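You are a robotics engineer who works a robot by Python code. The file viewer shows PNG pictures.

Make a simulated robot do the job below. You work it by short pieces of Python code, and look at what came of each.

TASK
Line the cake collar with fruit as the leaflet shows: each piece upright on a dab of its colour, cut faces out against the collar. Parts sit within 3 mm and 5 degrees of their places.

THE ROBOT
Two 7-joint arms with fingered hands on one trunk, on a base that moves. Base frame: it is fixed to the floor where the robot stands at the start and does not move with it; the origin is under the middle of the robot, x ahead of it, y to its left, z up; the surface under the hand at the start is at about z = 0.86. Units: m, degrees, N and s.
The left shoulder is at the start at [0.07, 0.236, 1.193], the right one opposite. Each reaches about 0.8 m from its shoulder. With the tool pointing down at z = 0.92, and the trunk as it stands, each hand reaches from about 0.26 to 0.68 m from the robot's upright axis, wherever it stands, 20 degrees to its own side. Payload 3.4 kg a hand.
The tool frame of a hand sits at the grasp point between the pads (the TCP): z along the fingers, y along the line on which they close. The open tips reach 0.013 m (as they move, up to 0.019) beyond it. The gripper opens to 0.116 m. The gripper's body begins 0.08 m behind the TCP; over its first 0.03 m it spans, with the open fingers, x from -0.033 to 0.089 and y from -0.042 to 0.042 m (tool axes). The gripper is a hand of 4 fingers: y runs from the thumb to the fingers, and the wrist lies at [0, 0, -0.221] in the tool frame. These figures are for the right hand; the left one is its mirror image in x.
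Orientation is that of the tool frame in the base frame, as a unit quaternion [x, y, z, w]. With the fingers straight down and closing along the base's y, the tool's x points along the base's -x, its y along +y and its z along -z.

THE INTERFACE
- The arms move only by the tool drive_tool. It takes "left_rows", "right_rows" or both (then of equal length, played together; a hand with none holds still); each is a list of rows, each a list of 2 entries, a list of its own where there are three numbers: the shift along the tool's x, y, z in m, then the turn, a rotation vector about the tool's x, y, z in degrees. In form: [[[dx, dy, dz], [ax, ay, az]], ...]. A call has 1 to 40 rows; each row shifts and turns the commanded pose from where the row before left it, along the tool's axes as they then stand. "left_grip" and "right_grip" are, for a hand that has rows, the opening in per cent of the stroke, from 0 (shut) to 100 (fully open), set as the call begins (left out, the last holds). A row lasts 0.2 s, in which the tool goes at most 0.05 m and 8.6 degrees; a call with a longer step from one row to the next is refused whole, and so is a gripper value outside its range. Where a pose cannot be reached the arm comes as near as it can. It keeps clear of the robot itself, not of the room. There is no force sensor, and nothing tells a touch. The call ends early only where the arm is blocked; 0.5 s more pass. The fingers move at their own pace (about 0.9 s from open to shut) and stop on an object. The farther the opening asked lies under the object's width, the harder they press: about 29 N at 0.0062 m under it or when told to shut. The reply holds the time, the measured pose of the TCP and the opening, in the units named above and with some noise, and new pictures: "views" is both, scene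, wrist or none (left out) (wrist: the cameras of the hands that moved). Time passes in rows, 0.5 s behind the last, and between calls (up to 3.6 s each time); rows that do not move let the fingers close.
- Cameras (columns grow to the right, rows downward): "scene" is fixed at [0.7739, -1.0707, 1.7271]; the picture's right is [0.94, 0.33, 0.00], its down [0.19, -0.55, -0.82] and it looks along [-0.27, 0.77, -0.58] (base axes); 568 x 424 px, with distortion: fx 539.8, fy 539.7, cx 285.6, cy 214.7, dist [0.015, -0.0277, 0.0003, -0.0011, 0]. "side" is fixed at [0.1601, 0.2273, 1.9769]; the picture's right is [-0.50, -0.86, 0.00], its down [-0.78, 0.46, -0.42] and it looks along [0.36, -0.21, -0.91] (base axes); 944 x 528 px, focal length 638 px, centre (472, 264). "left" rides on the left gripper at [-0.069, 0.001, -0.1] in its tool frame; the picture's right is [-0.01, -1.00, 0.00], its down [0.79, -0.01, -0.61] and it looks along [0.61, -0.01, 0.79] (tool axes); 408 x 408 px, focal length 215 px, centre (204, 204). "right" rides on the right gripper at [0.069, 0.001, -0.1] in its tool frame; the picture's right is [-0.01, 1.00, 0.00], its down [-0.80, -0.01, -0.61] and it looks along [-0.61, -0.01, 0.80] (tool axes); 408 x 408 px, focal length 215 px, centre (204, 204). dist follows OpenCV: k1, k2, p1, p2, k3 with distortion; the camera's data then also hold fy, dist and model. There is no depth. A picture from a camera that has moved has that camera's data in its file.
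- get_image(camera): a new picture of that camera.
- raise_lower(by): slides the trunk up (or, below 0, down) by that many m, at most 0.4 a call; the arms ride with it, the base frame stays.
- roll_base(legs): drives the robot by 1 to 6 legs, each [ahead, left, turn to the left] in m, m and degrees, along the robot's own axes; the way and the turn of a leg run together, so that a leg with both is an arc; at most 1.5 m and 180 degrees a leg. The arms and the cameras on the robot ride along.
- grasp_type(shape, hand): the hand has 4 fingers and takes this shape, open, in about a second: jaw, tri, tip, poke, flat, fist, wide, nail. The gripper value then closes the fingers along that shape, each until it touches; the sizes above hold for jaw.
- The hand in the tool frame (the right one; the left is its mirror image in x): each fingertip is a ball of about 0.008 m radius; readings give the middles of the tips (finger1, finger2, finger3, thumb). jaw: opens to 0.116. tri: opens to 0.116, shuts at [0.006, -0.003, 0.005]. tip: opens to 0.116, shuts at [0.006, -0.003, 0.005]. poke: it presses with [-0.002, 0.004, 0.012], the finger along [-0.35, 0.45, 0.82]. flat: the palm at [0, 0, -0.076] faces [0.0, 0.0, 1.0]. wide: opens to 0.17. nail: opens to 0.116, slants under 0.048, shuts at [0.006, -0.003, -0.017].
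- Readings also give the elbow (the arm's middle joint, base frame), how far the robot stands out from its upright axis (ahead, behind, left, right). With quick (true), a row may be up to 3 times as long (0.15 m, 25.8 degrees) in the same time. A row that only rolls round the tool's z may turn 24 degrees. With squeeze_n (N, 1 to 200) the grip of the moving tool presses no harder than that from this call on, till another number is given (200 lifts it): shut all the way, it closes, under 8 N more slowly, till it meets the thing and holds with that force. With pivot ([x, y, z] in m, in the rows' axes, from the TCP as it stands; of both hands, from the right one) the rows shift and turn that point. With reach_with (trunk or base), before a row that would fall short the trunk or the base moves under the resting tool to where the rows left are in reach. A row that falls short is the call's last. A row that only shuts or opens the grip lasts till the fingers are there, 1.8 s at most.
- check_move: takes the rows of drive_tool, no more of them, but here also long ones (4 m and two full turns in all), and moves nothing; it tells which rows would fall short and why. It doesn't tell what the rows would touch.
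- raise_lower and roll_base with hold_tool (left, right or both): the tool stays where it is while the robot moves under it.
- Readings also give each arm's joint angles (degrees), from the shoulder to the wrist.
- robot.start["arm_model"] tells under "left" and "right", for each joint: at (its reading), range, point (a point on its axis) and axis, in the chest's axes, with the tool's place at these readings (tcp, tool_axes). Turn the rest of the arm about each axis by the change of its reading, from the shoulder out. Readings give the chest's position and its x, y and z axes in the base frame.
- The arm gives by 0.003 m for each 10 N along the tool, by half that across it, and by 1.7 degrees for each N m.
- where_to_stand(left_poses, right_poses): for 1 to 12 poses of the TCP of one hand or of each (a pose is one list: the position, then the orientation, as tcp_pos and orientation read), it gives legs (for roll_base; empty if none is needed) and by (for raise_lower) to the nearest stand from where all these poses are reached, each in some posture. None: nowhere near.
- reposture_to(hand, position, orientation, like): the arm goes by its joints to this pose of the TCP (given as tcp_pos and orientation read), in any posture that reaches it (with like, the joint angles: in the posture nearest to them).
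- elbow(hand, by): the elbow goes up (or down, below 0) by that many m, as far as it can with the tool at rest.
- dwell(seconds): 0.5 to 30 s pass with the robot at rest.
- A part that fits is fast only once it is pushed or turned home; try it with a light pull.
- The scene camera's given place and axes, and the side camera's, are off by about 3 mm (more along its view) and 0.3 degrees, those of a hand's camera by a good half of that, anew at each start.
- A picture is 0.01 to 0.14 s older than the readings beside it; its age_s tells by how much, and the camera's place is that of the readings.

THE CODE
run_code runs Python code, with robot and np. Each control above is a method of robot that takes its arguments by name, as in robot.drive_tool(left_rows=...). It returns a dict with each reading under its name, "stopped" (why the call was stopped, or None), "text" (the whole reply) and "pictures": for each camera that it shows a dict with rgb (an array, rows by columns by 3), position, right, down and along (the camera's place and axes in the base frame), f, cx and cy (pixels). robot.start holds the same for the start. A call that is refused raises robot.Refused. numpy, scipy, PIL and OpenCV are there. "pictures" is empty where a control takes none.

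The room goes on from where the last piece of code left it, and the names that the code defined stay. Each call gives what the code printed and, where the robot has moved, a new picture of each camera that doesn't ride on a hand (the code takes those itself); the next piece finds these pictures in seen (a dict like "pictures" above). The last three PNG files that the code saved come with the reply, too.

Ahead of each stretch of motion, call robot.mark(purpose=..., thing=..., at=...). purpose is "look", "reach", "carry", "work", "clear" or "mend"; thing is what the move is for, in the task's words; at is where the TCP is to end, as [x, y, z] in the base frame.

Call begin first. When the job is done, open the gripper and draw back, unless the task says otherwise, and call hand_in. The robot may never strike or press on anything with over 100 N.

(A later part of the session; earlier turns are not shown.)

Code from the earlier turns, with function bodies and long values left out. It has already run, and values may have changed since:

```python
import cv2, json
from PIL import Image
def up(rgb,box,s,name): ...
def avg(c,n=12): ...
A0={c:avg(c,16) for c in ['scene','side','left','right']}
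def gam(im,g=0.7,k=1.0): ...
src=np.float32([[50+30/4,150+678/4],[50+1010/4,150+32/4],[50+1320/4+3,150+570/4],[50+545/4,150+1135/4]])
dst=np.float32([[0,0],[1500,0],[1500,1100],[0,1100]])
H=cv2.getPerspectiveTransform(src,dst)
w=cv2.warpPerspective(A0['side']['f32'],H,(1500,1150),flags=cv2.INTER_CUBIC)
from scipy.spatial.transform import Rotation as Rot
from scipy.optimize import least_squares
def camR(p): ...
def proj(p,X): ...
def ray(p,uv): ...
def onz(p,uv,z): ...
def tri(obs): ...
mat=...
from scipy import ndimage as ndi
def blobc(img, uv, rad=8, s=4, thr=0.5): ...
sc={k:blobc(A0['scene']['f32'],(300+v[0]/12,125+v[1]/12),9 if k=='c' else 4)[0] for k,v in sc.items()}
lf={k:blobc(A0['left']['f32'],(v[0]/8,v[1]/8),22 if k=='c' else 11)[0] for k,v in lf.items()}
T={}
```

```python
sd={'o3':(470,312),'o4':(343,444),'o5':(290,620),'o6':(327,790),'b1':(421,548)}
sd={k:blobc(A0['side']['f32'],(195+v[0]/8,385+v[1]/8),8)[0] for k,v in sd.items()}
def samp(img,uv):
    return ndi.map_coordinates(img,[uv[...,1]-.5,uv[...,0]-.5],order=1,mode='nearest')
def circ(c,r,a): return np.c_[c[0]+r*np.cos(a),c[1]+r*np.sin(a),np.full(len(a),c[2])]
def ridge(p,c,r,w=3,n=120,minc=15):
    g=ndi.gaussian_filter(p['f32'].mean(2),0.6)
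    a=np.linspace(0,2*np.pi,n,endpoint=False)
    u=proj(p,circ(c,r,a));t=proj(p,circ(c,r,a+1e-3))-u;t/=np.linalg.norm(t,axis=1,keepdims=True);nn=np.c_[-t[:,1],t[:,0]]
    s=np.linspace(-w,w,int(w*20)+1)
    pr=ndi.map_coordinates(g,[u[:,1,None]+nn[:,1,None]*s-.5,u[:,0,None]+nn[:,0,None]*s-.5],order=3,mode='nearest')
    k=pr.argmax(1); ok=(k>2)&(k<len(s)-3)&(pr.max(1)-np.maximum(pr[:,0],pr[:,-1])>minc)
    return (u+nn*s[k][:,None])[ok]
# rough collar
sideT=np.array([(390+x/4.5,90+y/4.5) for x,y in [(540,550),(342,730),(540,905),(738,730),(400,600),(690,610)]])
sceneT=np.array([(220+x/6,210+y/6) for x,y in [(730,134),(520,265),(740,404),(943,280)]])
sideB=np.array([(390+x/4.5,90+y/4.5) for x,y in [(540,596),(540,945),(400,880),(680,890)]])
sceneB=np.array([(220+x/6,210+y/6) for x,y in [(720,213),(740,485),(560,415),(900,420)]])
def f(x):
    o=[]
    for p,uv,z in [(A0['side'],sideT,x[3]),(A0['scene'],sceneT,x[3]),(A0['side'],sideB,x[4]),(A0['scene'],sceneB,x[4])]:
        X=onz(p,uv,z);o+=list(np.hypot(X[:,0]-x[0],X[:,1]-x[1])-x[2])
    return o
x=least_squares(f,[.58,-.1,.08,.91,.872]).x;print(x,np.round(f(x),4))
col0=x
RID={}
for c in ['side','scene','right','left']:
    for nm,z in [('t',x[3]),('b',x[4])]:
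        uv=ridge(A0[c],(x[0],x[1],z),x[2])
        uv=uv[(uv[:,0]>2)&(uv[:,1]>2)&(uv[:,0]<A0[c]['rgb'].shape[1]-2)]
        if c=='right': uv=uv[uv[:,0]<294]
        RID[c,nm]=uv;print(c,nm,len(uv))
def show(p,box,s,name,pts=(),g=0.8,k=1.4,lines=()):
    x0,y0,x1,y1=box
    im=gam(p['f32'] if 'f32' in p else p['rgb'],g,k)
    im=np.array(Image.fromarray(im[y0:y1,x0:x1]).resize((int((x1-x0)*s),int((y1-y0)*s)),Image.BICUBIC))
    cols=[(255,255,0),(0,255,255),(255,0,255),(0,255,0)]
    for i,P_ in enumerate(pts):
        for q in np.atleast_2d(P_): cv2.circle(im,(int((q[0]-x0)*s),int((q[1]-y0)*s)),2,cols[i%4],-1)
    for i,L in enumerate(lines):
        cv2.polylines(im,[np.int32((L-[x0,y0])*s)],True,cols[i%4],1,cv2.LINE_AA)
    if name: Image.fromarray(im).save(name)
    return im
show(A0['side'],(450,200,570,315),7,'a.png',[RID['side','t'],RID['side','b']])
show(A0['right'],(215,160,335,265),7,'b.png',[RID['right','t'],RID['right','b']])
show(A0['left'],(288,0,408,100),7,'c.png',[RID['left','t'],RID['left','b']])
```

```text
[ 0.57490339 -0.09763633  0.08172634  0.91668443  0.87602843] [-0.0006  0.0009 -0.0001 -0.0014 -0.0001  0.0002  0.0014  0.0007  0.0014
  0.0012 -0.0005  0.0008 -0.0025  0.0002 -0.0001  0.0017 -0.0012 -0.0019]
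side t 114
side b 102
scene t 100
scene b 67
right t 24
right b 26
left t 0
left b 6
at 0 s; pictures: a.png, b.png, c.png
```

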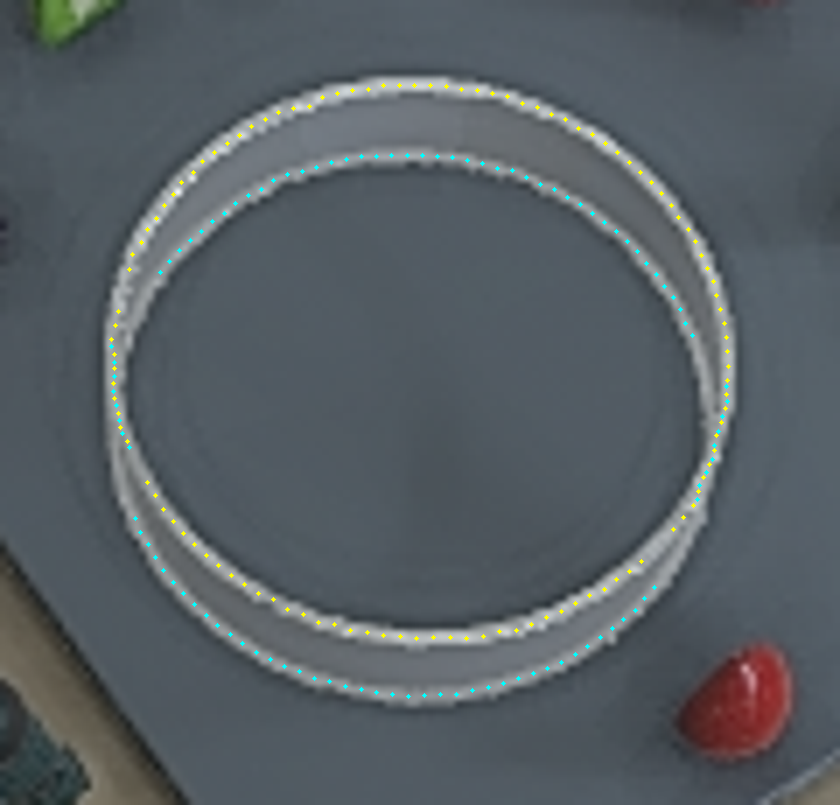

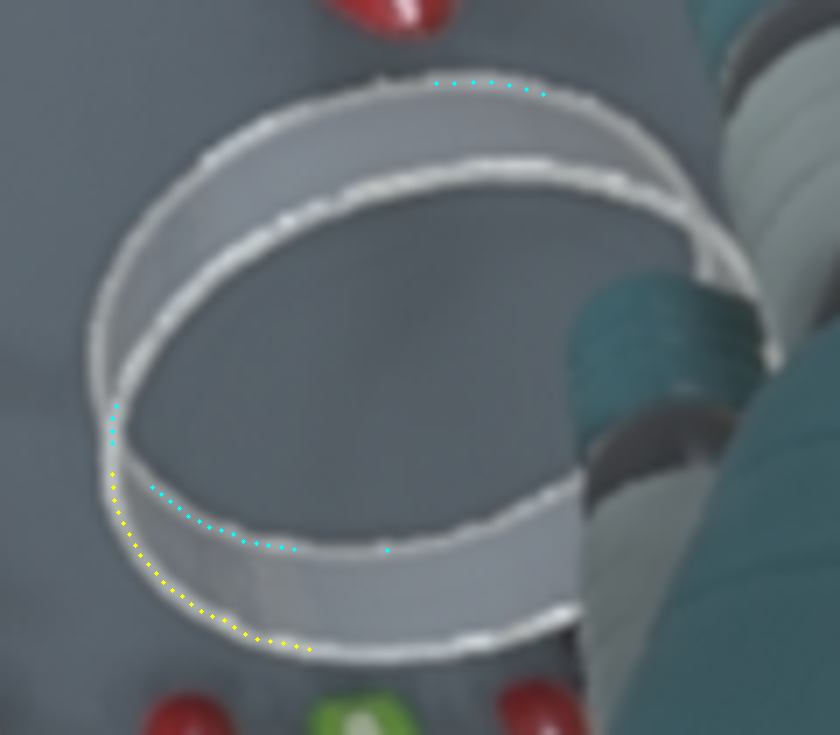

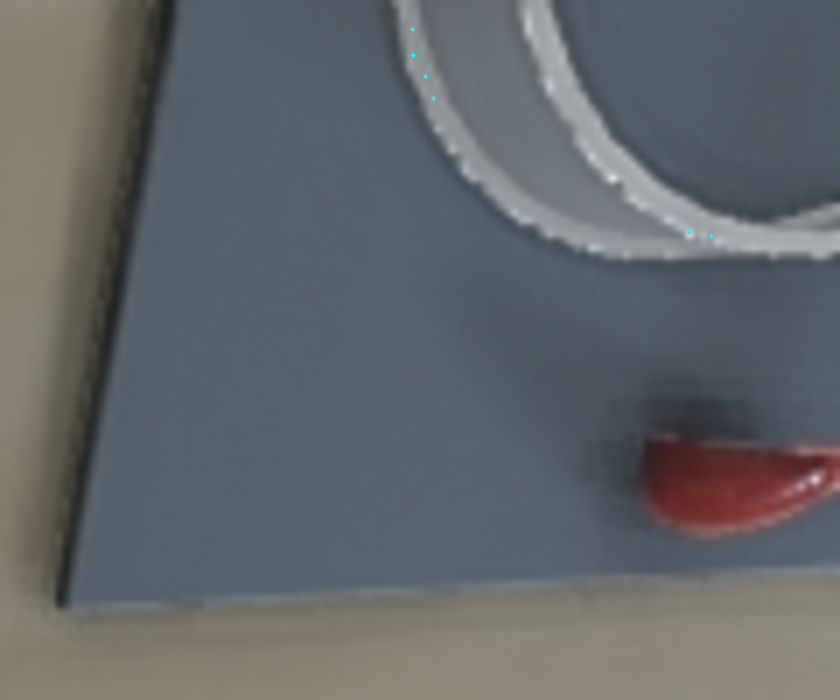

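```python
def adj(p,e):
    # e: 3 shift (camera axes, m), 3 rot (camera axes, rad)
    R=camR(p); q=dict(p); q['position']=p['position']+e[:3]@R
    R2=Rot.from_rotvec(e[3:]).as_matrix().T@R
    q['right'],q['down'],q['along']=R2
    return q
CN=['scene','side','left','right']
SIG={'scene':np.r_[.002,.002,.004,np.radians([.2,.2,.2])],'side':np.r_[.002,.002,.004,np.radians([.2,.2,.2])],'left':np.r_[.0012,.0012,.002,np.radians([.13,.13,.13])],'right':np.r_[.0012,.0012,.002,np.radians([.13,.13,.13])]}
def dabs(b):
    cx,cy,z,th,Rg,Rr,Rb=b[:7]; D={'c':np.array([cx,cy,z])}
    for k in range(12):
        a=th+k*np.pi/6; R=Rg if k%3==0 else Rr
        D['o%d'%k]=np.array([cx+R*np.cos(a),cy+R*np.sin(a),z])
    for k in range(4):
        a=th+np.pi/4+k*np.pi/2; D['b%d'%k]=np.array([cx+Rb*np.cos(a),cy+Rb*np.sin(a),z])
    return D
def matc(m):
    cx,cy,z,th,a,b=m; u=np.array([np.cos(th),np.sin(th),0]);v=np.array([-np.sin(th),np.cos(th),0]);c=np.array([cx,cy,z])
    return [c+a*u+b*v,c+a*u-b*v,c-a*u+b*v,c-a*u-b*v]
matobs=[('side',0,mat['side'][0]),('side',1,mat['side'][1]),('side',2,mat['side'][2]),('scene',0,mat['scene'][0]),('scene',1,mat['scene'][1]),('scene',2,mat['scene'][2]),('scene',3,(220+91/6,210+941/6)),('left',2,(288+67/7,606/7)),('right',2,(70+1437/5,120+55/5))]
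pobs={'pink':{'side':(390+894/4.5,90+190/4.5),'scene':(220+974/6,210+954/6),'right':(70+325/5,120+750/5)},
'rasp':{'side':(390+908/4.5,90+686/4.5),'scene':(220+477/6,210+556/6),'right':(70+598/5,120+347/5)},
'B1':{'side':(390+919/4.5,90+547/4.5),'scene':(220+583/6,210+673/6),'right':(70+491/5,120+464/5)},
'B2':{'side':(390+994/4.5,90+267/4.5),'scene':(220+797/6,210+1012/6),'right':(70+257/5,120+648/5)},
'B0':{'side':(390+246/4.5,90+642/4.5),'scene':(220+1031/6,210+261/6)},
'B3':{'scene':(220+345/6,210+923/6),'right':(70+124/5,120+374/5)}}
for k in ['side','scene','right']: pobs['pink'][k]=blobc(A0[k]['f32'],pobs['pink'][k],6)[0]
PN=list(pobs)
def unpack(x):
    E={c:x[6*i:6*i+6] for i,c in enumerate(CN)}
    return E,x[24:31],x[31:37],x[37:42],{k:x[42+3*i:45+3*i] for i,k in enumerate(PN)}
def circres(p,uv,c,r):
    X=onz(p,uv,c[2]);a=np.arctan2(X[:,1]-c[1],X[:,0]-c[0])
    u=proj(p,circ(c,r,a));t=proj(p,circ(c,r,a+1e-3))-u;t/=np.linalg.norm(t,axis=1,keepdims=True)
    return (uv-u)[:,0]*t[:,1]-(uv-u)[:,1]*t[:,0]
def res0(x,v=False):
    E,b,m,col,pts=unpack(x);C={c:adj(A0[c],E[c]) for c in CN};o={}
    o['prior']=np.concatenate([E[c]/SIG[c] for c in CN])
    D=dabs(b)
    for c,ob in [('scene',sc),('left',lf),('side',sd)]:
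        o['dab'+c]=np.concatenate([proj(C[c],D[k])[0]-ob[k] for k in ob])/0.25
    M=matc(m);o['mat']=np.concatenate([proj(C[c],M[i])[0]-uv for c,i,uv in matobs])/0.5
    o['pts']=np.concatenate([proj(C[c],pts[k])[0]-uv for k in PN for c,uv in pobs[k].items()])/0.4
    for (c,nm),uv in RID.items():
        if len(uv): o['col'+c+nm]=circres(C[c],uv,(col[0],col[1],col[3] if nm=='t' else col[4]),col[2])/0.7
    o['z']=np.array([(col[4]-m[2]-0.001)/0.0007]+[(pts[k][2]-pts['B1'][2])/0.0005 for k in ['B0','B2','B3']])
    if v:
        for k in o: print(k,np.sqrt(np.mean(o[k]**2)).round(2))
    return np.concatenate(list(o.values()))
x0=np.r_[np.zeros(24),[.458,.422,.9,-1.48,.066,.066,.042],[.61,-.21,.873,.06,.168,.229],col0,np.concatenate([tri([(A0[c],uv) for c,uv in pobs[k].items()])[0] for k in PN])]
for it in range(3):
    s=least_squares(res0,x0,loss='soft_l1',x_scale=0.001);x0=s.x
    E,b,m,col,pts=unpack(x0);C0={c:adj(A0[c],E[c]) for c in CN}
    for c in CN:
        for nm,z in [('t',col[3]),('b',col[4])]:
            uv=ridge(C0[c],(col[0],col[1],z),col[2],w=4 if c in('left','right') else 3)
            uv=uv[(uv[:,0]>2)&(uv[:,1]>2)&(uv[:,0]<A0[c]['rgb'].shape[1]-2)]
            if c=='right': uv=uv[uv[:,0]<294]
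            RID[c,nm]=uv
s=least_squares(res0,x0,loss='soft_l1',x_scale=0.001);x0=s.x;res0(x0,True)
E,b,m,col,pts=unpack(x0);C0={c:adj(A0[c],E[c]) for c in CN}
np.set_printoptions(precision=4,suppress=True,linewidth=160)
for c in CN: print(c,E[c][:3]*1000,np.degrees(E[c][3:]))
print(b,np.degrees(b[3]));print(m);print(col);print(pts)
sg=np.sqrt(np.diag(np.linalg.inv(s.jac.T@s.jac)));print(unpack(sg)[1:4])
```

```text
prior 0.43
dabscene 0.57
dableft 0.39
dabside 0.17
mat 0.91
pts 0.39
colsidet 0.26
colsideb 0.66
colscenet 0.21
colsceneb 0.38
colrightt 0.24
colrightb 0.79
colleftt 1.37
colleftb 1.05
z 1.1
scene [-0.5934  0.0131  1.1558] [-0.2415 -0.042   0.0092]
side [ 0.964   0.2122 -2.4295] [-0.0671  0.1079  0.1105]
left [-0.0037 -0.733  -0.1755] [ 0.0649  0.0414 -0.0751]
right [ 0.1817  0.1292 -0.6479] [ 0.0546 -0.0239 -0.0352]
[ 0.4565  0.4314  0.8882 -1.4757  0.0688  0.0687  0.0439] -84.55274240559761
[ 0.6071 -0.2151  0.8689  0.0609  0.1682  0.2292]
[ 0.5741 -0.1005  0.082   0.9105  0.8714]
{'pink': array([ 0.7279, -0.3885,  0.8978]), 'rasp': array([ 0.5211, -0.2554,  0.8794]), 'B1': array([ 0.5744, -0.2987,  0.8793]), 'B2': array([ 0.6786, -0.4138,  0.8793]), 'B0': array([ 0.6831, -0.0208,  0.8793]), 'B3': array([ 0.5317, -0.4265,  0.8789])}
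(array([0.0014, 0.0019, 0.002 , 0.0023, 0.0003, 0.0003, 0.0002]), array([0.0014, 0.0012, 0.0017, 0.0027, 0.0008, 0.0008]), array([0.0012, 0.001 , 0.0002, 0.0015, 0.0016]))
at 0 s; pictures: none, as the robot has not moved
```

```python
ZM=m[2]
FR={'S0':((206,553),(1141,273)),'K0':((322,483),(1140,368)),'S1':((427,428),(1104,470)),'S2':((592,357),(1050,622)),'K1':((654,276),(1095,732)),'S3':((768,355),(920,735)),'S4':((742,463),(813,620)),'K2':((1095,368),(578,943)),'S5':((1034,513),(504,759)),'K3':((867,607),(579,565)),'S6':((744,947),(416,288))}
F={}
for k,(a,c) in FR.items():
    F[k],e=tri([(C0['side'],(390+a[0]/4.5,90+a[1]/4.5)),(C0['scene'],(220+c[0]/6,210+c[1]/6))]);print(k,F[k],e)
F['S7'],e=tri([(C0['right'],(70+501/5,120+214/5)),(C0['scene'],(220+312/6,210+563/6))]);print(F['S7'],e)
def crop(p,X,half,size=220,g=0.8,k=1.5):
    u=proj(p,X)[0];d=(X-p['position'])@p['along'];h=half*p['f']/d;s=size/(2*h)
    M=np.array([[s,0,size/2-.5-s*(u[0]-.5)],[0,s,size/2-.5-s*(u[1]-.5)]])
    im=gam(cv2.warpAffine(p['f32'] if 'f32' in p else p['rgb'],M,(size,size),flags=cv2.INTER_CUBIC).clip(0,255),g,k)
    return im,(lambda uv:(np.atleast_2d(uv)-u)*s+size/2)
def sheet(keys,name):
    rows=[]
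    for c in ['scene','side','right']:
        row=[]
        for k in keys:
            im,_=crop(C0[c],F[k],0.027,240);cv2.putText(im,k,(3,18),0,.6,(255,255,255),1);row.append(im)
        rows.append(np.hstack(row))
    Image.fromarray(np.vstack(rows)).save(name)
sheet(['K0','K1','K2','K3','S0','S1'],'a.png');sheet(['S2','S3','S4','S5','S6','S7'],'b.png')
up(gam(A0['scene']['f32'],0.7,1.5),(60,200,330,424),5,'c.png')
```

```text
S0 [ 0.7263 -0.0252  0.8884] [array([-0.05, -0.05]), array([-0.06,  0.02])]
K0 [ 0.733  -0.0856  0.8894] [array([-0.8 , -0.75]), array([-0.91,  0.27])]
S1 [ 0.7317 -0.1418  0.8866] [array([0.46, 0.42]), array([ 0.54, -0.16])]
S2 [ 0.7263 -0.2254  0.8861] [array([0.54, 0.47]), array([ 0.67, -0.17])]
K1 [ 0.7493 -0.2728  0.8869] [array([0.31, 0.28]), array([ 0.41, -0.11])]
S3 [ 0.6907 -0.2941  0.8853] [array([-0.66, -0.55]), array([-0.84,  0.19])]
S4 [ 0.6462 -0.2528  0.8863] [array([0.35, 0.27]), array([ 0.41, -0.09])]
K2 [ 0.6075 -0.4167  0.8872] [array([0.14, 0.1 ]), array([ 0.18, -0.03])]
S5 [ 0.5612 -0.3497  0.8851] [array([0.06, 0.04]), array([ 0.07, -0.01])]
K3 [ 0.5592 -0.2576  0.889 ] [array([-0.36, -0.25]), array([-0.38,  0.07])]
S6 [ 0.4539 -0.1263  0.8857] [array([0.4 , 0.28]), array([ 0.37, -0.05])]
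[ 0.4671 -0.2832  0.8843] [array([-0.1 , -0.12]), array([ 0.1 , -0.05])]
at 0 s; pictures: a.png, b.png, c.png
```

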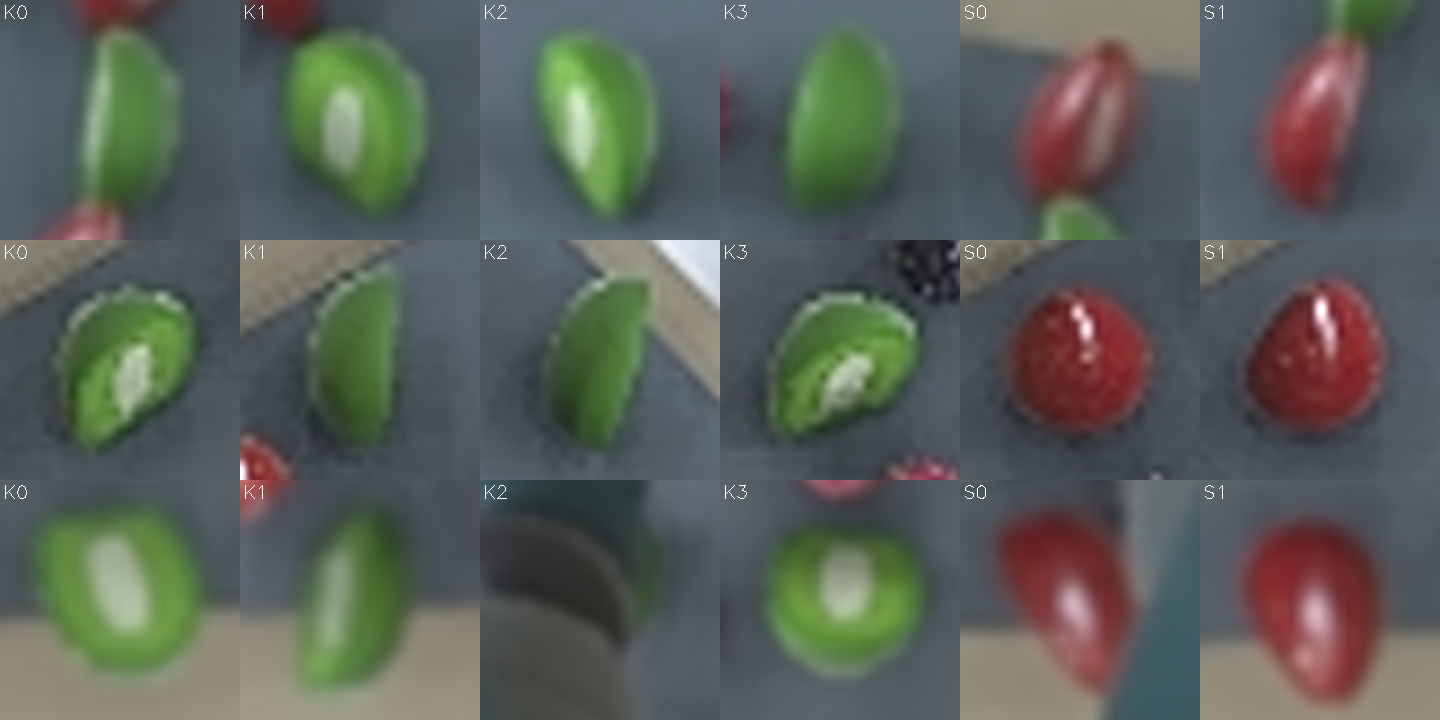

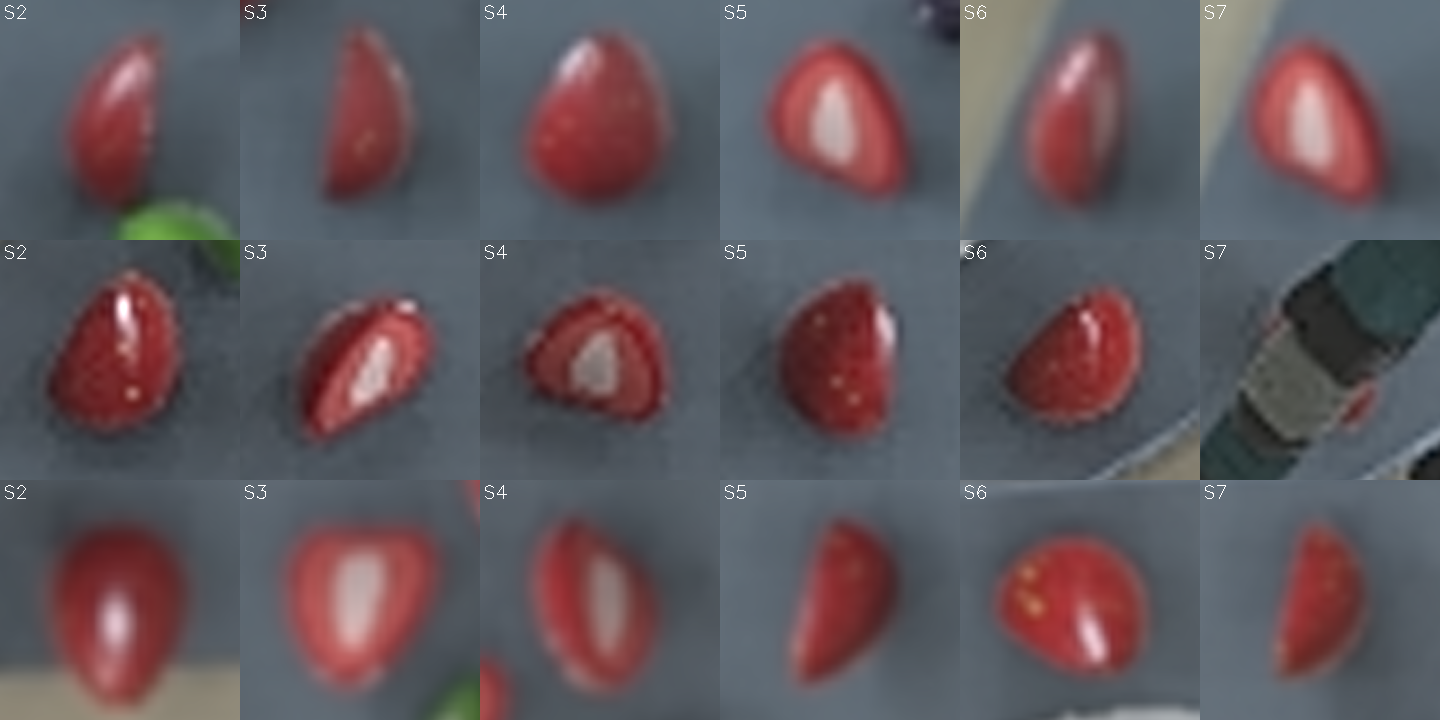

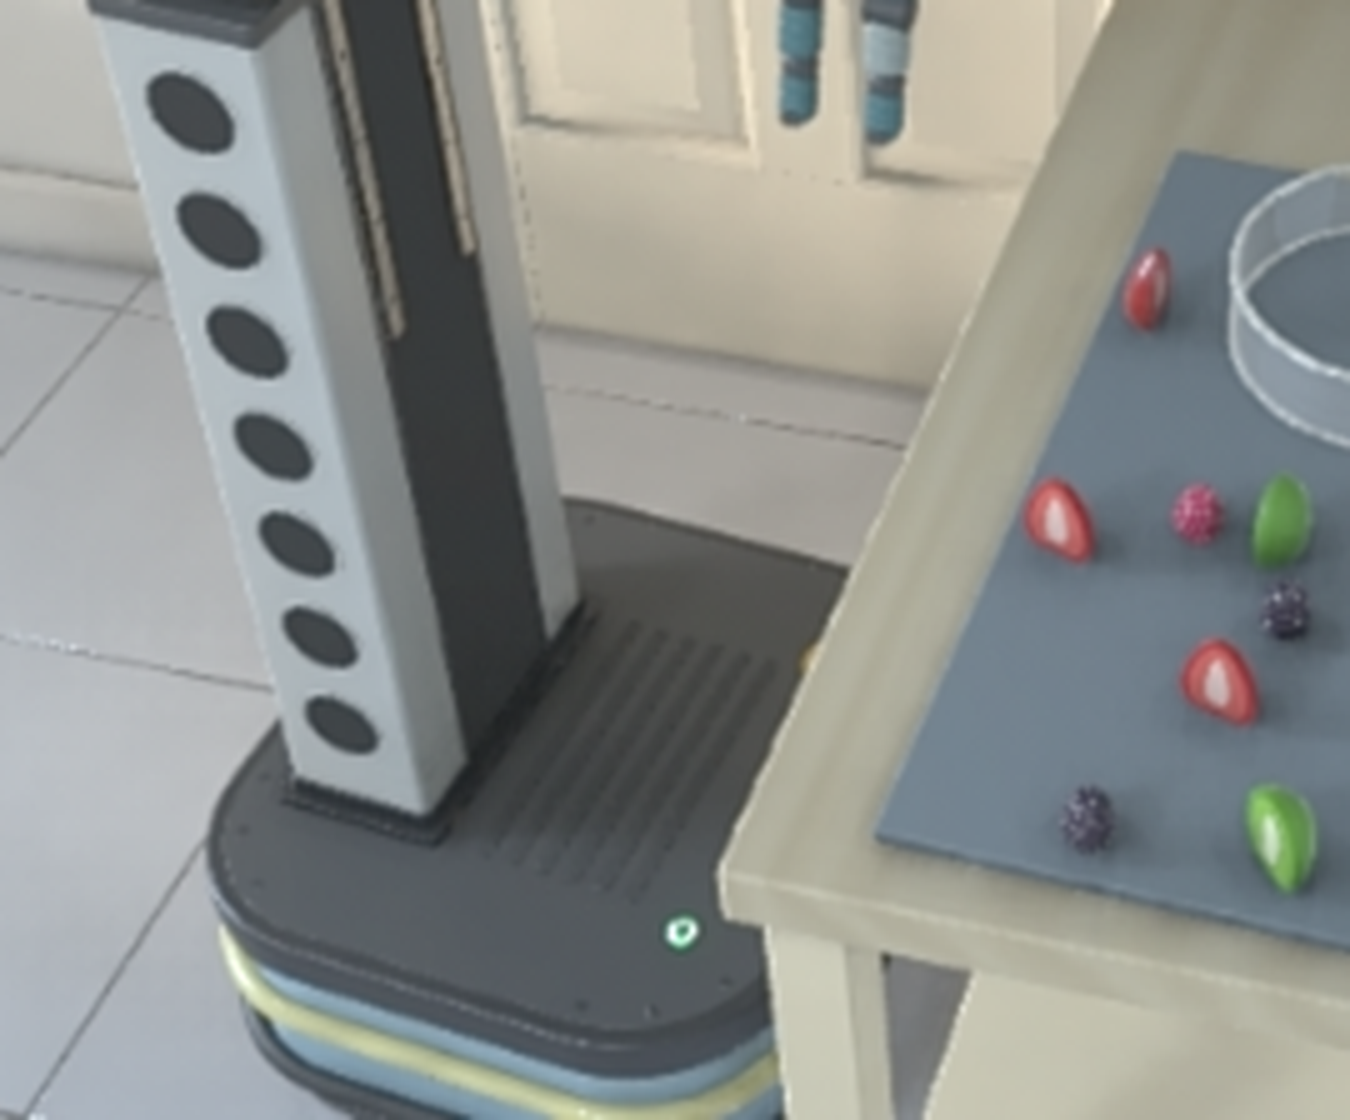

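```python
TH=np.linspace(0,2*np.pi,32,endpoint=False);DIRS=np.c_[np.cos(TH),np.sin(TH)]
def chroma(img,kind):
    R,G,B=img[...,0],img[...,1],img[...,2]
    if kind=='S': return (R-0.5*(G+B))
    if kind=='K': return (G-0.5*(R+B))
def sil(p,X,kind,half=0.03,s=6,frac=0.42):
    u=proj(p,X)[0];d=(X-p['position'])@p['along'];h=half*p['f']/d*1.15;size=int(2*h*s)
    M=np.array([[s,0,size/2-.5-s*(u[0]-.5)],[0,s,size/2-.5-s*(u[1]-.5)]])
    im=cv2.warpAffine(p['f32'],M,(size,size),flags=cv2.INTER_CUBIC,borderMode=cv2.BORDER_REPLICATE)
    c=chroma(im,kind);bg=np.percentile(c,30);
    m0=c>bg+0.35*(np.percentile(c,97)-bg)
    l,n=ndi.label(m0);cnt=np.bincount(l[size//3:2*size//3,size//3:2*size//3].ravel(),minlength=n+1);cnt[0]=0
    m0=ndi.binary_fill_holes(l==cnt.argmax())
    # local level
    er=ndi.binary_erosion(m0,iterations=int(1.2*s))&(c>bg+0.3*(np.percentile(c,97)-bg))
    loc=ndi.gaussian_filter(c*er,1.5*s)/np.maximum(ndi.gaussian_filter(er*1.0,1.5*s),1e-6)
    mm=((c>bg+frac*(loc-bg))&ndi.binary_dilation(m0,iterations=int(1.2*s)))|er
    l,n=ndi.label(mm);cnt=np.bincount(l[m0],minlength=n+1);cnt[0]=0;mm=l==cnt.argmax()
    yy,xx=np.nonzero(mm);uv=(np.c_[xx,yy]+.5-size/2)/s+u
    return (uv@DIRS.T).max(0)
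TL=np.array([0,.07,.15,.25,.37,.5,.63,.75,.86,.94,1.])
PH=np.linspace(-np.pi/2,np.pi/2,21)
def verts(sh):
    H,k=sh[0],sh[1];w=sh[2:]
    # local: x = face normal (face at x=0), body at x<0
    return np.concatenate([np.c_[-k*wi*np.cos(PH),wi*np.sin(PH),np.full(len(PH),t*H)] for t,wi in zip(TL,w)])
def place(V,x,y,z,a): return V@Rot.from_euler('z',a).as_matrix().T+[x,y,z]
def supp(p,V): return (proj(p,V)@DIRS.T).max(0)
views={k:['scene','side','right'] for k in F};views['K2']=['scene','side'];views['S7']=['scene','right'];views['S0']=['scene','side']
SIL={(k,c):sil(C0[c],F[k],k[0]) for k in F for c in views[k]}
SH={'S':np.r_[.038,1,np.array([12,14,15.5,16,15.5,14,12,9.5,6.5,4,1])*1e-3],'K':np.r_[.038,1,np.array([12,14,15.5,17,17.5,17,16,14,11,7,2])*1e-3]}
POSE={}
def fitpose(k,obs,z,init=None):
    V=verts(SH[k[0]]);out=[]
    for a in (np.radians(np.arange(0,360,30)) if init is None else [init[2]]):
        st=[F[k][0]+.007*np.cos(a),F[k][1]+.007*np.sin(a),a] if init is None else init
        r=least_squares(lambda x:np.concatenate([supp(p,place(V,x[0],x[1],z,x[2]))-h for p,h in obs]),st,loss='soft_l1',f_scale=.4,x_scale=[.001,.001,.1])
        out.append((r.cost,r.x))
    out.sort(key=lambda t:t[0]);return out[0]
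for it in range(2):
  for k in F:
    c_,POSE[k]=fitpose(k,[(C0[c],SIL[k,c]) for c in views[k]],ZM)
  for kind in 'SK':
    ks=[k for k in F if k[0]==kind]
    def r(x):
        V=verts(x[:13]);o=[]
        for i,k in enumerate(ks):
            W=place(V,x[14+3*i],x[15+3*i],ZM+x[13],x[16+3*i])
            o+=[supp(C0[c],W)-SIL[k,c] for c in views[k]]
        w=x[2:13];sl=np.diff(w)/np.diff(TL)
        o.append(np.diff(sl)*30);o.append(np.maximum(np.diff(sl),0)*3000);o.append([x[13]*1000])
        return np.concatenate(o)
    s=least_squares(r,np.r_[SH[kind],0,np.concatenate([POSE[k] for k in ks])],loss='soft_l1',f_scale=.4,x_scale='jac',max_nfev=40)
    SH[kind]=s.x[:13]
    for i,k in enumerate(ks): POSE[k]=s.x[14+3*i:17+3*i]
    print(kind,s.x[:2],s.x[2:14]*1000,np.sqrt(np.mean(s.fun**2)))
for k in sorted(POSE): print(k,POSE[k][:2],np.degrees(POSE[k][2])%360)
from scipy.spatial import ConvexHull
def sheet2(keys,name,cams):
    rows=[]
    for p in cams:
        row=[]
        for k in keys:
            im,tf=crop(p,F[k],0.027,240);cv2.putText(im,k,(3,18),0,.6,(255,255,255),1)
            uv=tf(proj(p,place(verts(SH[k[0]]),*POSE[k][:2],ZM,POSE[k][2])));cv2.polylines(im,[np.int32(uv[ConvexHull(uv).vertices])],True,(255,255,0),1)
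            U=uv.reshape(len(TL),len(PH),2);cv2.polylines(im,[np.int32(np.r_[U[:,0],U[::-1,-1]])],True,(0,255,255),1)
            row.append(im)
        rows.append(np.hstack(row))
    Image.fromarray(np.vstack(rows)).save(name)
cs=[C0[c] for c in ['scene','side','right']]
sheet2(['K0','K1','K2','K3','S0','S1'],'a.png',cs);sheet2(['S2','S3','S4','S5','S6','S7'],'b.png',cs)
```

```text
S [0.0449 1.0093] [10.4152 14.027  15.9209 16.7696 16.8084 15.5484 13.3734 10.4383  7.3878  3.5579  0.6844 -0.1139] 1.439736340996238
K [0.0404 0.9986] [ 9.0449 13.0437 15.002  16.3796 17.0848 17.3569 17.1    15.9179 13.0611  9.4257  6.5461  0.1652] 0.3052589792593916
S [0.0449 1.0098] [10.4134 14.0421 15.932  16.7795 16.8101 15.5514 13.3553 10.4567  7.339   3.5134  0.6077 -0.088 ] 1.4393436944914646
K [0.0402 0.9989] [ 9.1309 13.0524 15.0089 16.3809 17.0838 17.3646 17.1005 15.9322 13.1442  9.5272  6.6766  0.192 ] 0.30508616401514194
K0 [ 0.7278 -0.0866] 190.45554854397363
K1 [ 0.7463 -0.2784] 236.19778206335903
K2 [ 0.6038 -0.4212] 228.75048984571848
K3 [ 0.5542 -0.2561] 170.3790441853607
S0 [ 0.7304 -0.0267] 317.6509067024261
S1 [ 0.7367 -0.1421] 355.5676615590845
S2 [ 0.7317 -0.2257] 4.811566648929939
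S3 [ 0.6852 -0.2937] 181.99299798554645
S4 [ 0.6446 -0.2511] 132.37980939631208
S5 [ 0.5608 -0.3536] 259.9026310301505
S6 [ 0.4591 -0.1271] 358.14043421387515
S7 [ 0.4672 -0.2892] 257.60689072676166
at 0 s; pictures: a.png, b.png
```

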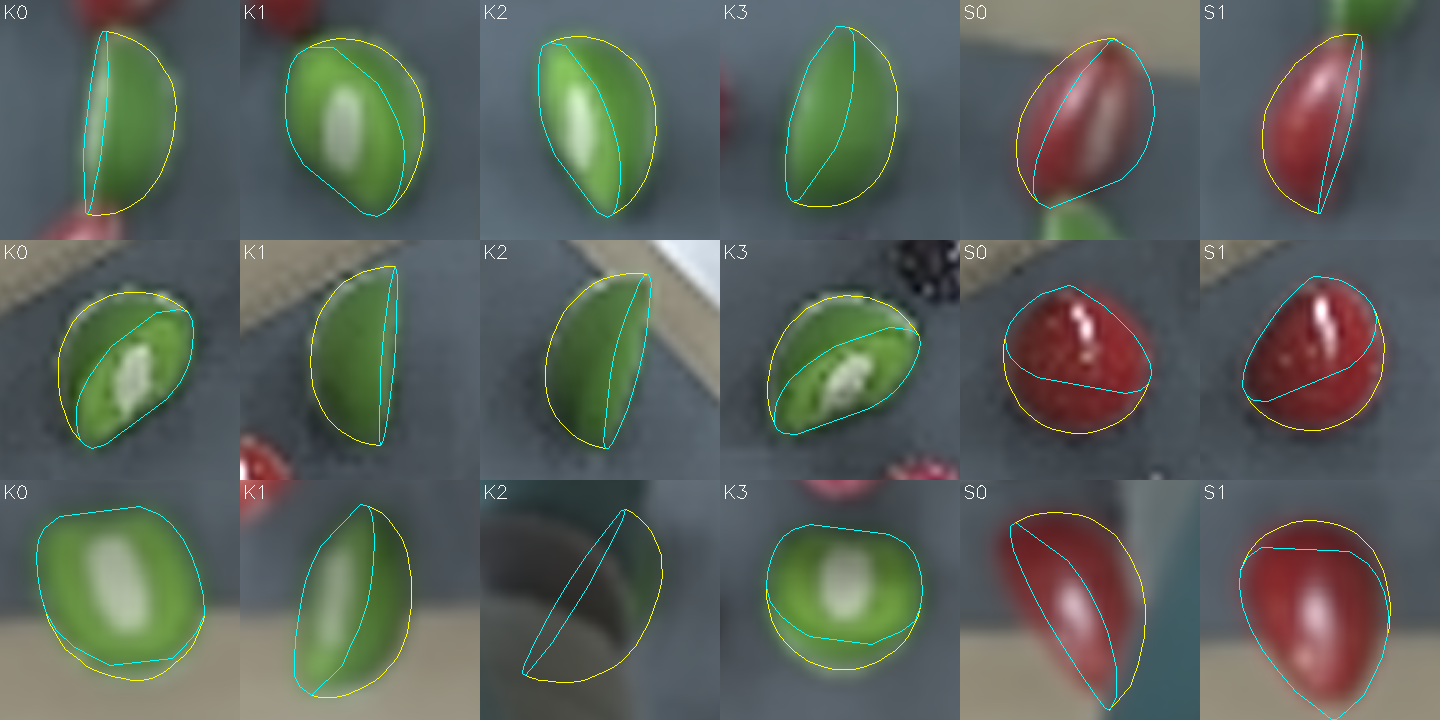

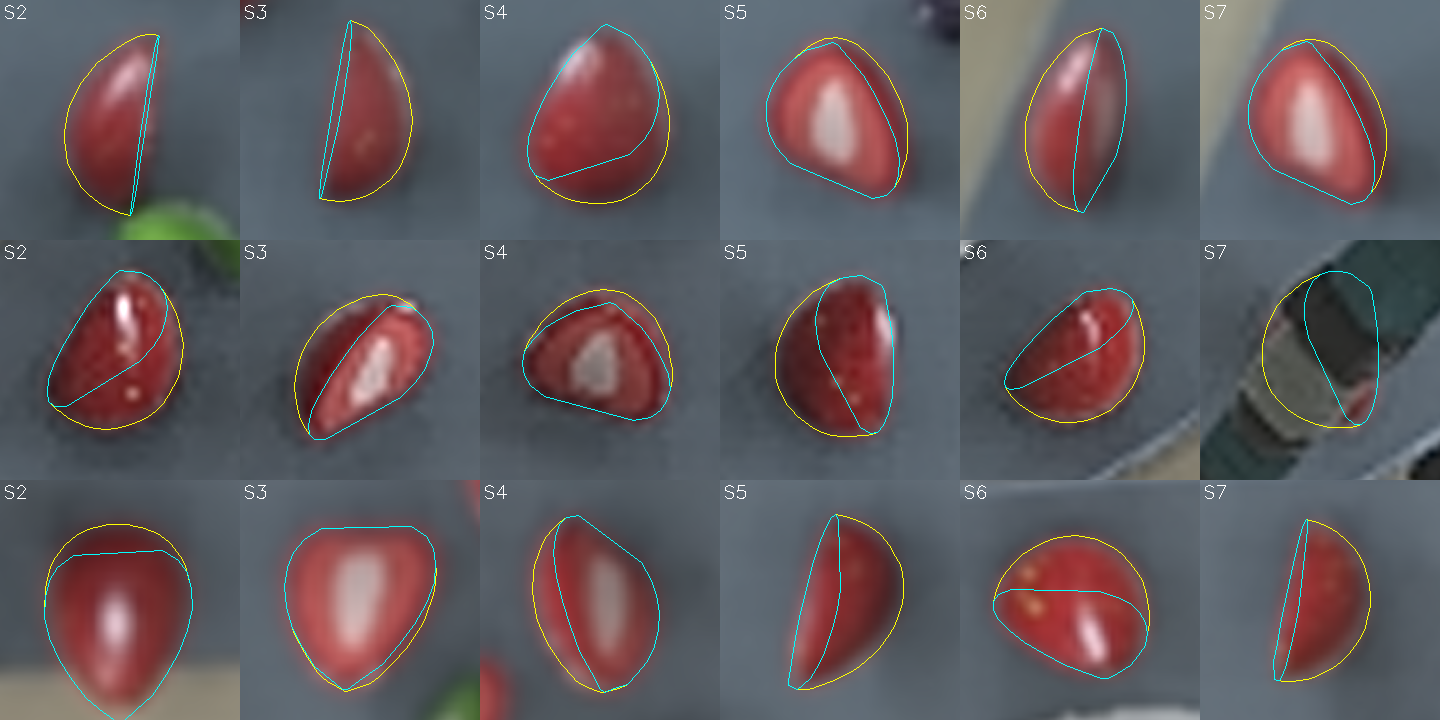

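```python
aa=np.linspace(0,2*np.pi,200)
def rings(p,L): return [proj(p,circ((b[0],b[1],z),r,aa)) for r,z in L]
L=[(0.079,b[2]),(0.079,b[2]-.012),(0.11,b[2]-.012),(0.11,b[2]-.02)]
show(C0['left'],(0,0,130,150),8,'a.png',lines=rings(C0['left'],L),k=1.7)
show(C0['scene'],(300,125,400,185),12,'b.png',lines=rings(C0['scene'],L),k=1.7)
show(C0['side'],(330,200,760,528),3,'c.png',k=1.5)
print('table corner',tri([(C0['scene'],(60+722/5,200+868/5)),(C0['right'],(83/2.5,290/2.5))]))
for c,uv in [('left',(0,380/2.5)),('left',(1020/2.5,297/2.5)),('scene',(300+195/12,125+15/12)),('side',(555,75)),('scene',(471,137))]:
    print(c,uv,onz(C0[c],uv,0.865))
```

```text
table corner (array([ 0.4004, -0.4831,  0.8615]), [array([-0.03,  0.  ]), array([0.03, 0.03])])
left (0, 152.0) [[0.3045 0.5601 0.865 ]]
left (408.0, 118.8) [[ 0.3755 -0.2109  0.865 ]]
scene (316.25, 126.25) [[0.3011 0.6131 0.865 ]]
side (555, 75) [[ 0.912  -0.4317  0.865 ]]
scene (471, 137) [[0.8261 0.7083 0.865 ]]
at 0 s; pictures: a.png, b.png, c.png
```

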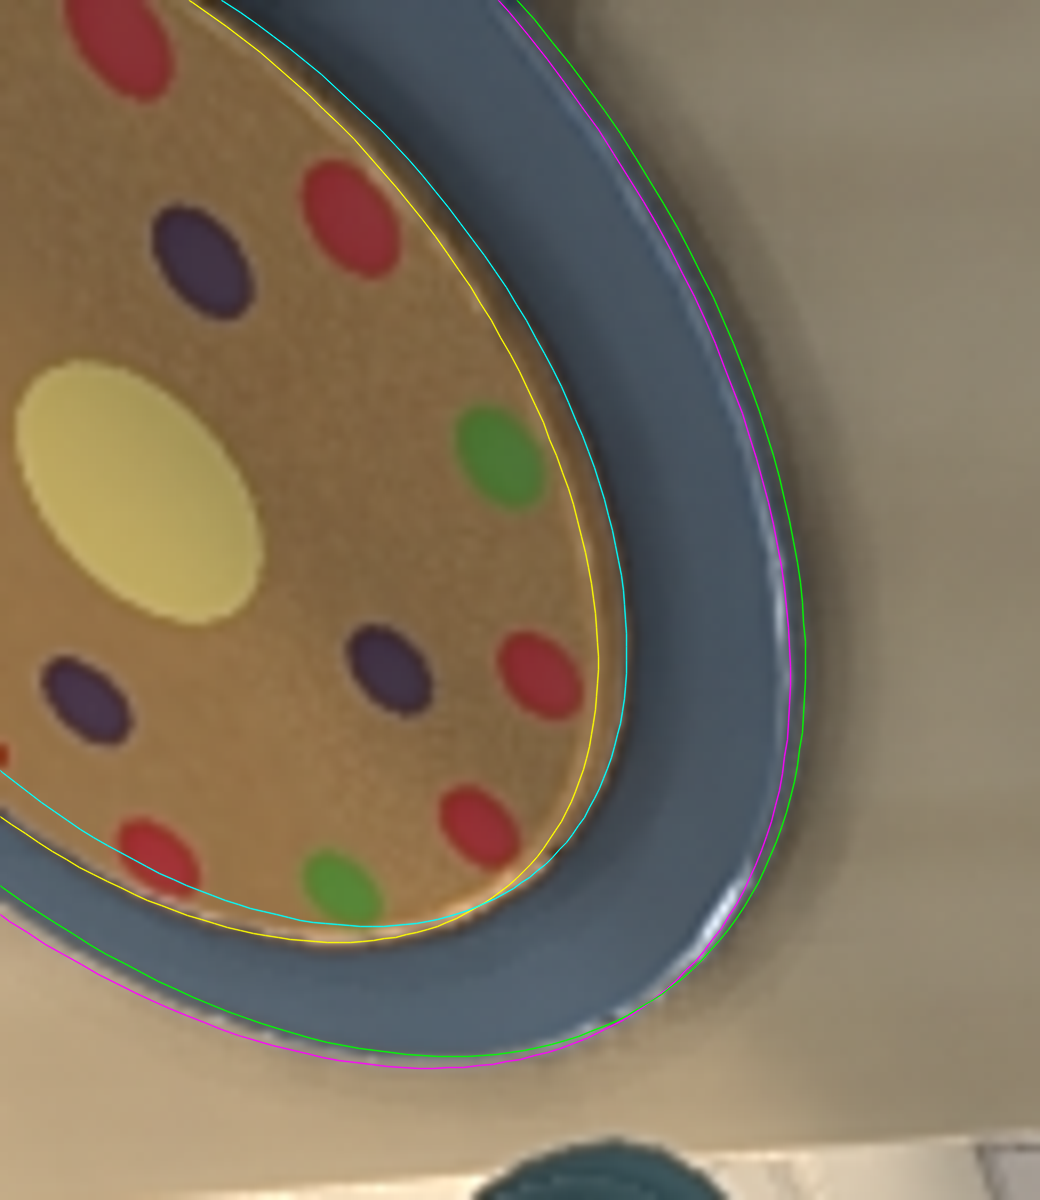

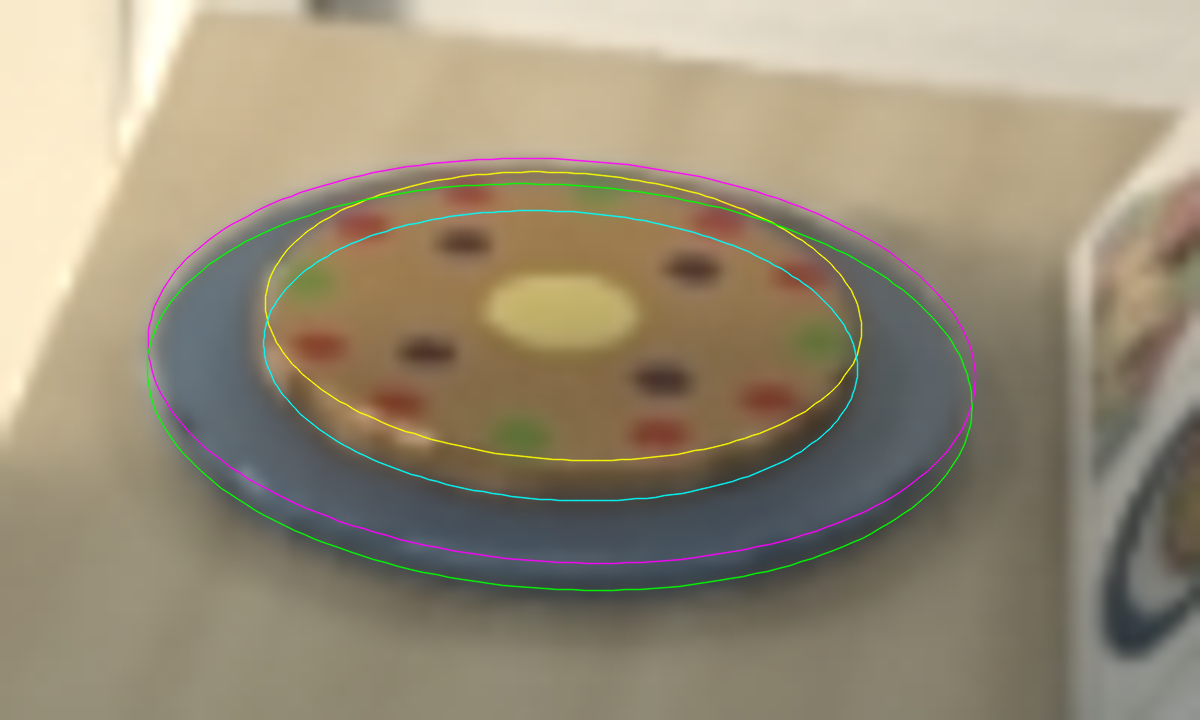

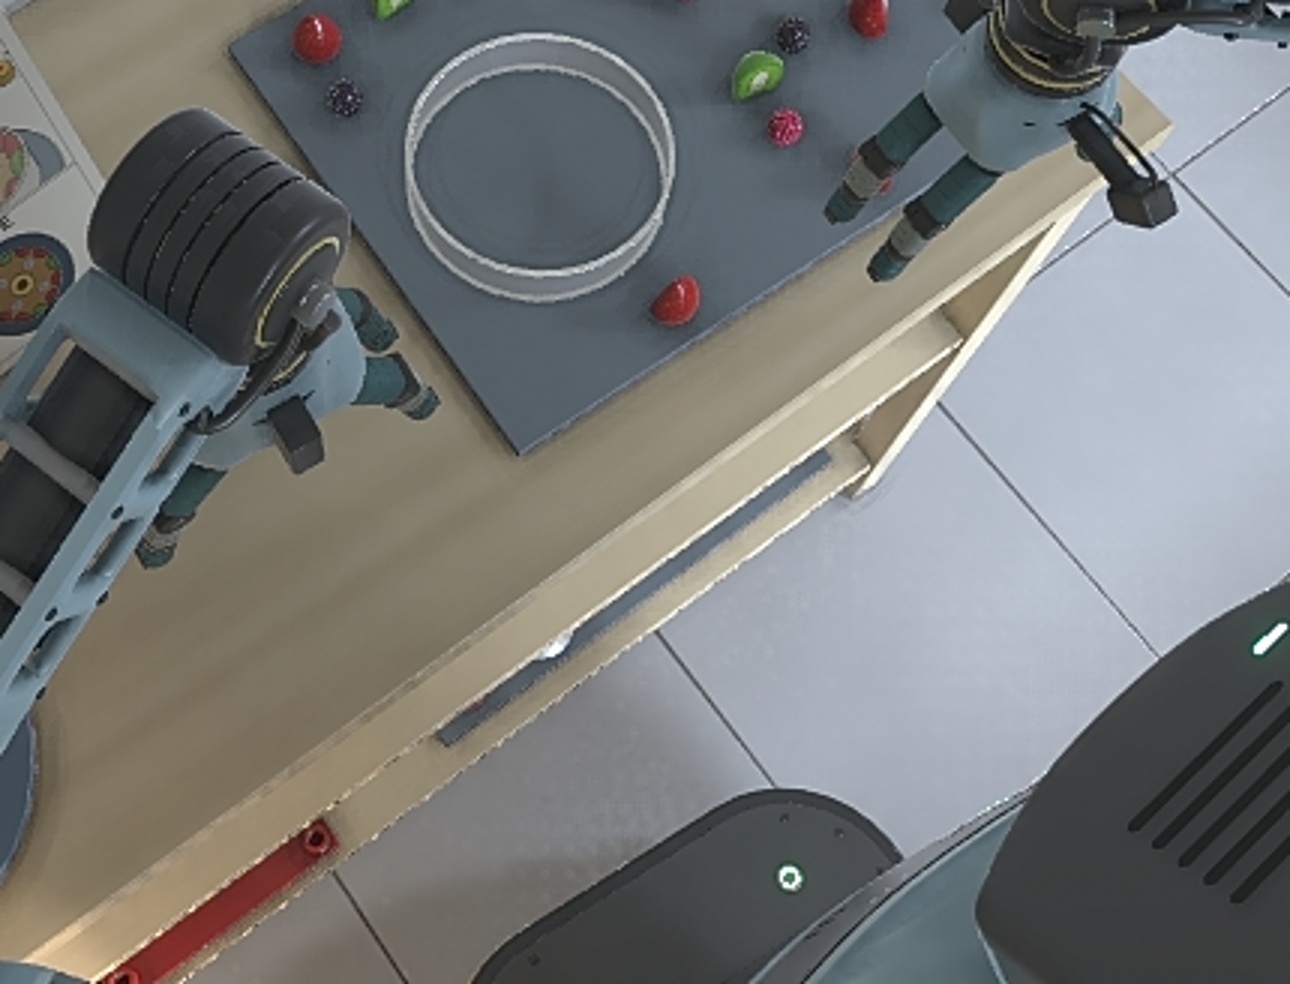

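```python
# leaflet corners
for nm,a,c in [('bl',(50+545/4,150+1135/4),(390,143)),('tl',(50+30/4,150+678/4),(446,77)),('tr',(50+1010/4,150+32/4),(467,136))]:
    print(nm,tri([(C0['side'],a),(C0['scene'],c)]))
print('br',onz(C0['scene'],(389.5,219),0.865))
print('led',tri([(C0['side'],(330+790/3,200+878/3)),(C0['scene'],(60+681/5,200+931/5)),(C0['left'],(656/2.5,334/2.5))]))
for uv in [(330+520/3,200+935/3),(330+710/3,200+808/3),(330+780/3,200+788/3),(330+850/3,200+808/3),(330+895/3,200+850/3)]: print('base top',onz(C0['side'],uv,0.25))
for uv in [(60+300/5,200+1000/5),(60+600/5,200+1075/5),(60+215/5,200+870/5),(60+570/5,200+497/5),(60+845/5,200+567/5)]: print('base top sc',onz(C0['scene'],uv,0.25))
print('leg foot',onz(C0['side'],(330+850/3,200+497/3),0),onz(C0['side'],(330+866/3,200+490/3),0),onz(C0['right'],(390/2.5,168/2.5),0))
AM=robot.start['arm_model']['left']
def fk(q,am=AM):
    R=np.eye(3);t=np.zeros(3);pts=[]
    for i in range(7):
        p=np.array(am['point'][i]);a=np.array(am['axis'][i]);a=a/np.linalg.norm(a)
        pts.append(R@p+t)
        Ri=Rot.from_rotvec(a*np.radians(q[i]-am['at'][i])).as_matrix()
        t=R@(p-Ri@p)+t;R=R@Ri
    return R@np.array(am['tcp'])+t,R@np.array(am['tool_axes']).T,pts
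print(fk(AM['at']))
r=robot.check_move(left_rows=[[[-0.15,-0.1,0.2],[0,0,0]],[[0,0.3,0],[0,0,60]]]);print(r)
r=robot.check_move(left_rows=[[[-0.35,-0.1,0.2],[0,0,0]]]);print(r['text'])
print(robot.where_to_stand(left_poses=[[0.749,-0.274,0.9,0,1,0,0],[0.728,-0.389,0.9,0,1,0,0],[0.5,0.49,0.92,0,1,0,0],[0.39,0.42,0.92,0,1,0,0]]))
print([x for x in dir(robot) if not x.startswith('_')])
```

```text
bl (array([0.573 , 0.5456, 0.8786]), [array([-1.03, -0.88]), array([-0.66,  0.26])])
tl (array([0.7191, 0.5753, 1.1185]), [array([4.09, 3.53]), array([ 2.15, -1.37])])
tr (array([0.799 , 0.1651, 1.1279]), [array([-0.83, -0.93]), array([-0.75,  0.4 ])])
br [[0.6489 0.1404 0.865 ]]
led (array([ 0.1352, -0.1226,  0.2519]), [array([0.5 , 0.21]), array([ 0.19, -0.11]), array([-0.05, -0.15])])
base top [[0.2144 0.1005 0.25  ]]
base top [[ 0.2185 -0.0954  0.25  ]]
base top [[ 0.2015 -0.1573  0.25  ]]
base top [[ 0.1571 -0.2     0.25  ]]
base top [[ 0.1093 -0.213   0.25  ]]
base top sc [[-0.0703 -0.2477  0.25  ]]
base top sc [[ 0.1352 -0.2335  0.25  ]]
base top sc [[-0.1803 -0.1797  0.25  ]]
base top sc [[-0.1284  0.2077  0.25  ]]
base top sc [[0.1019 0.2094 0.25  ]]
leg foot [[ 0.415  -0.4477  0.    ]] [[ 0.4126 -0.4669  0.    ]] [[ 0.4111 -0.4562  0.    ]]
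(array([ 0.4116,  0.1571, -0.0254]), array([[-1.    ,  0.0001,  0.0042],
       [ 0.0001,  1.    , -0.0006],
       [-0.0042, -0.0006, -1.    ]]), [array([0.0672, 0.1694, 0.0002]), array([0.0672, 0.2363, 0.0002]), array([0.1272, 0.2906, 0.0136]), array([0.2824, 0.3972, 0.0586]), array([0.3397, 0.3298, 0.1078]), array([0.4107, 0.1573, 0.196 ]), array([0.4109, 0.1572, 0.1411])])
{'stopped': None, 'text': 'every row is in reach\nleft fingertips at the last pose, as now bent (base frame): [[0.633, 0.373, 0.961], [0.614, 0.406, 0.961], [0.499, 0.34, 0.961], [0.518, 0.307, 0.961]]', 'every row is in reach': '', 'left fingertips at the last pose, as now bent (base frame)': [[0.633, 0.373, 0.961], [0.614, 0.406, 0.961], [0.499, 0.34, 0.961], [0.518, 0.307, 0.961]], 'pictures': {}}
left hand would fall short: row 1 (row 1: the arm is stretched; short by 0.165 m and 0.0 degrees; no clear posture reaches the last pose from here; it does with the base 0.2 m ahead and 0.0 to the left; with reach_with the robot looks for a place from which the rows are in reach)
left fingertips at the last pose, as now bent (base frame): [[0.785, 0.123, 0.962], [0.747, 0.123, 0.962], [0.747, -0.009, 0.962], [0.785, -0.009, 0.962]]
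{'stopped': None, 'text': 'legs: None\nby: None', 'legs': None, 'by': None, 'pictures': {}}
['Refused', 'start']
at 0 s; pictures: scene, side
```

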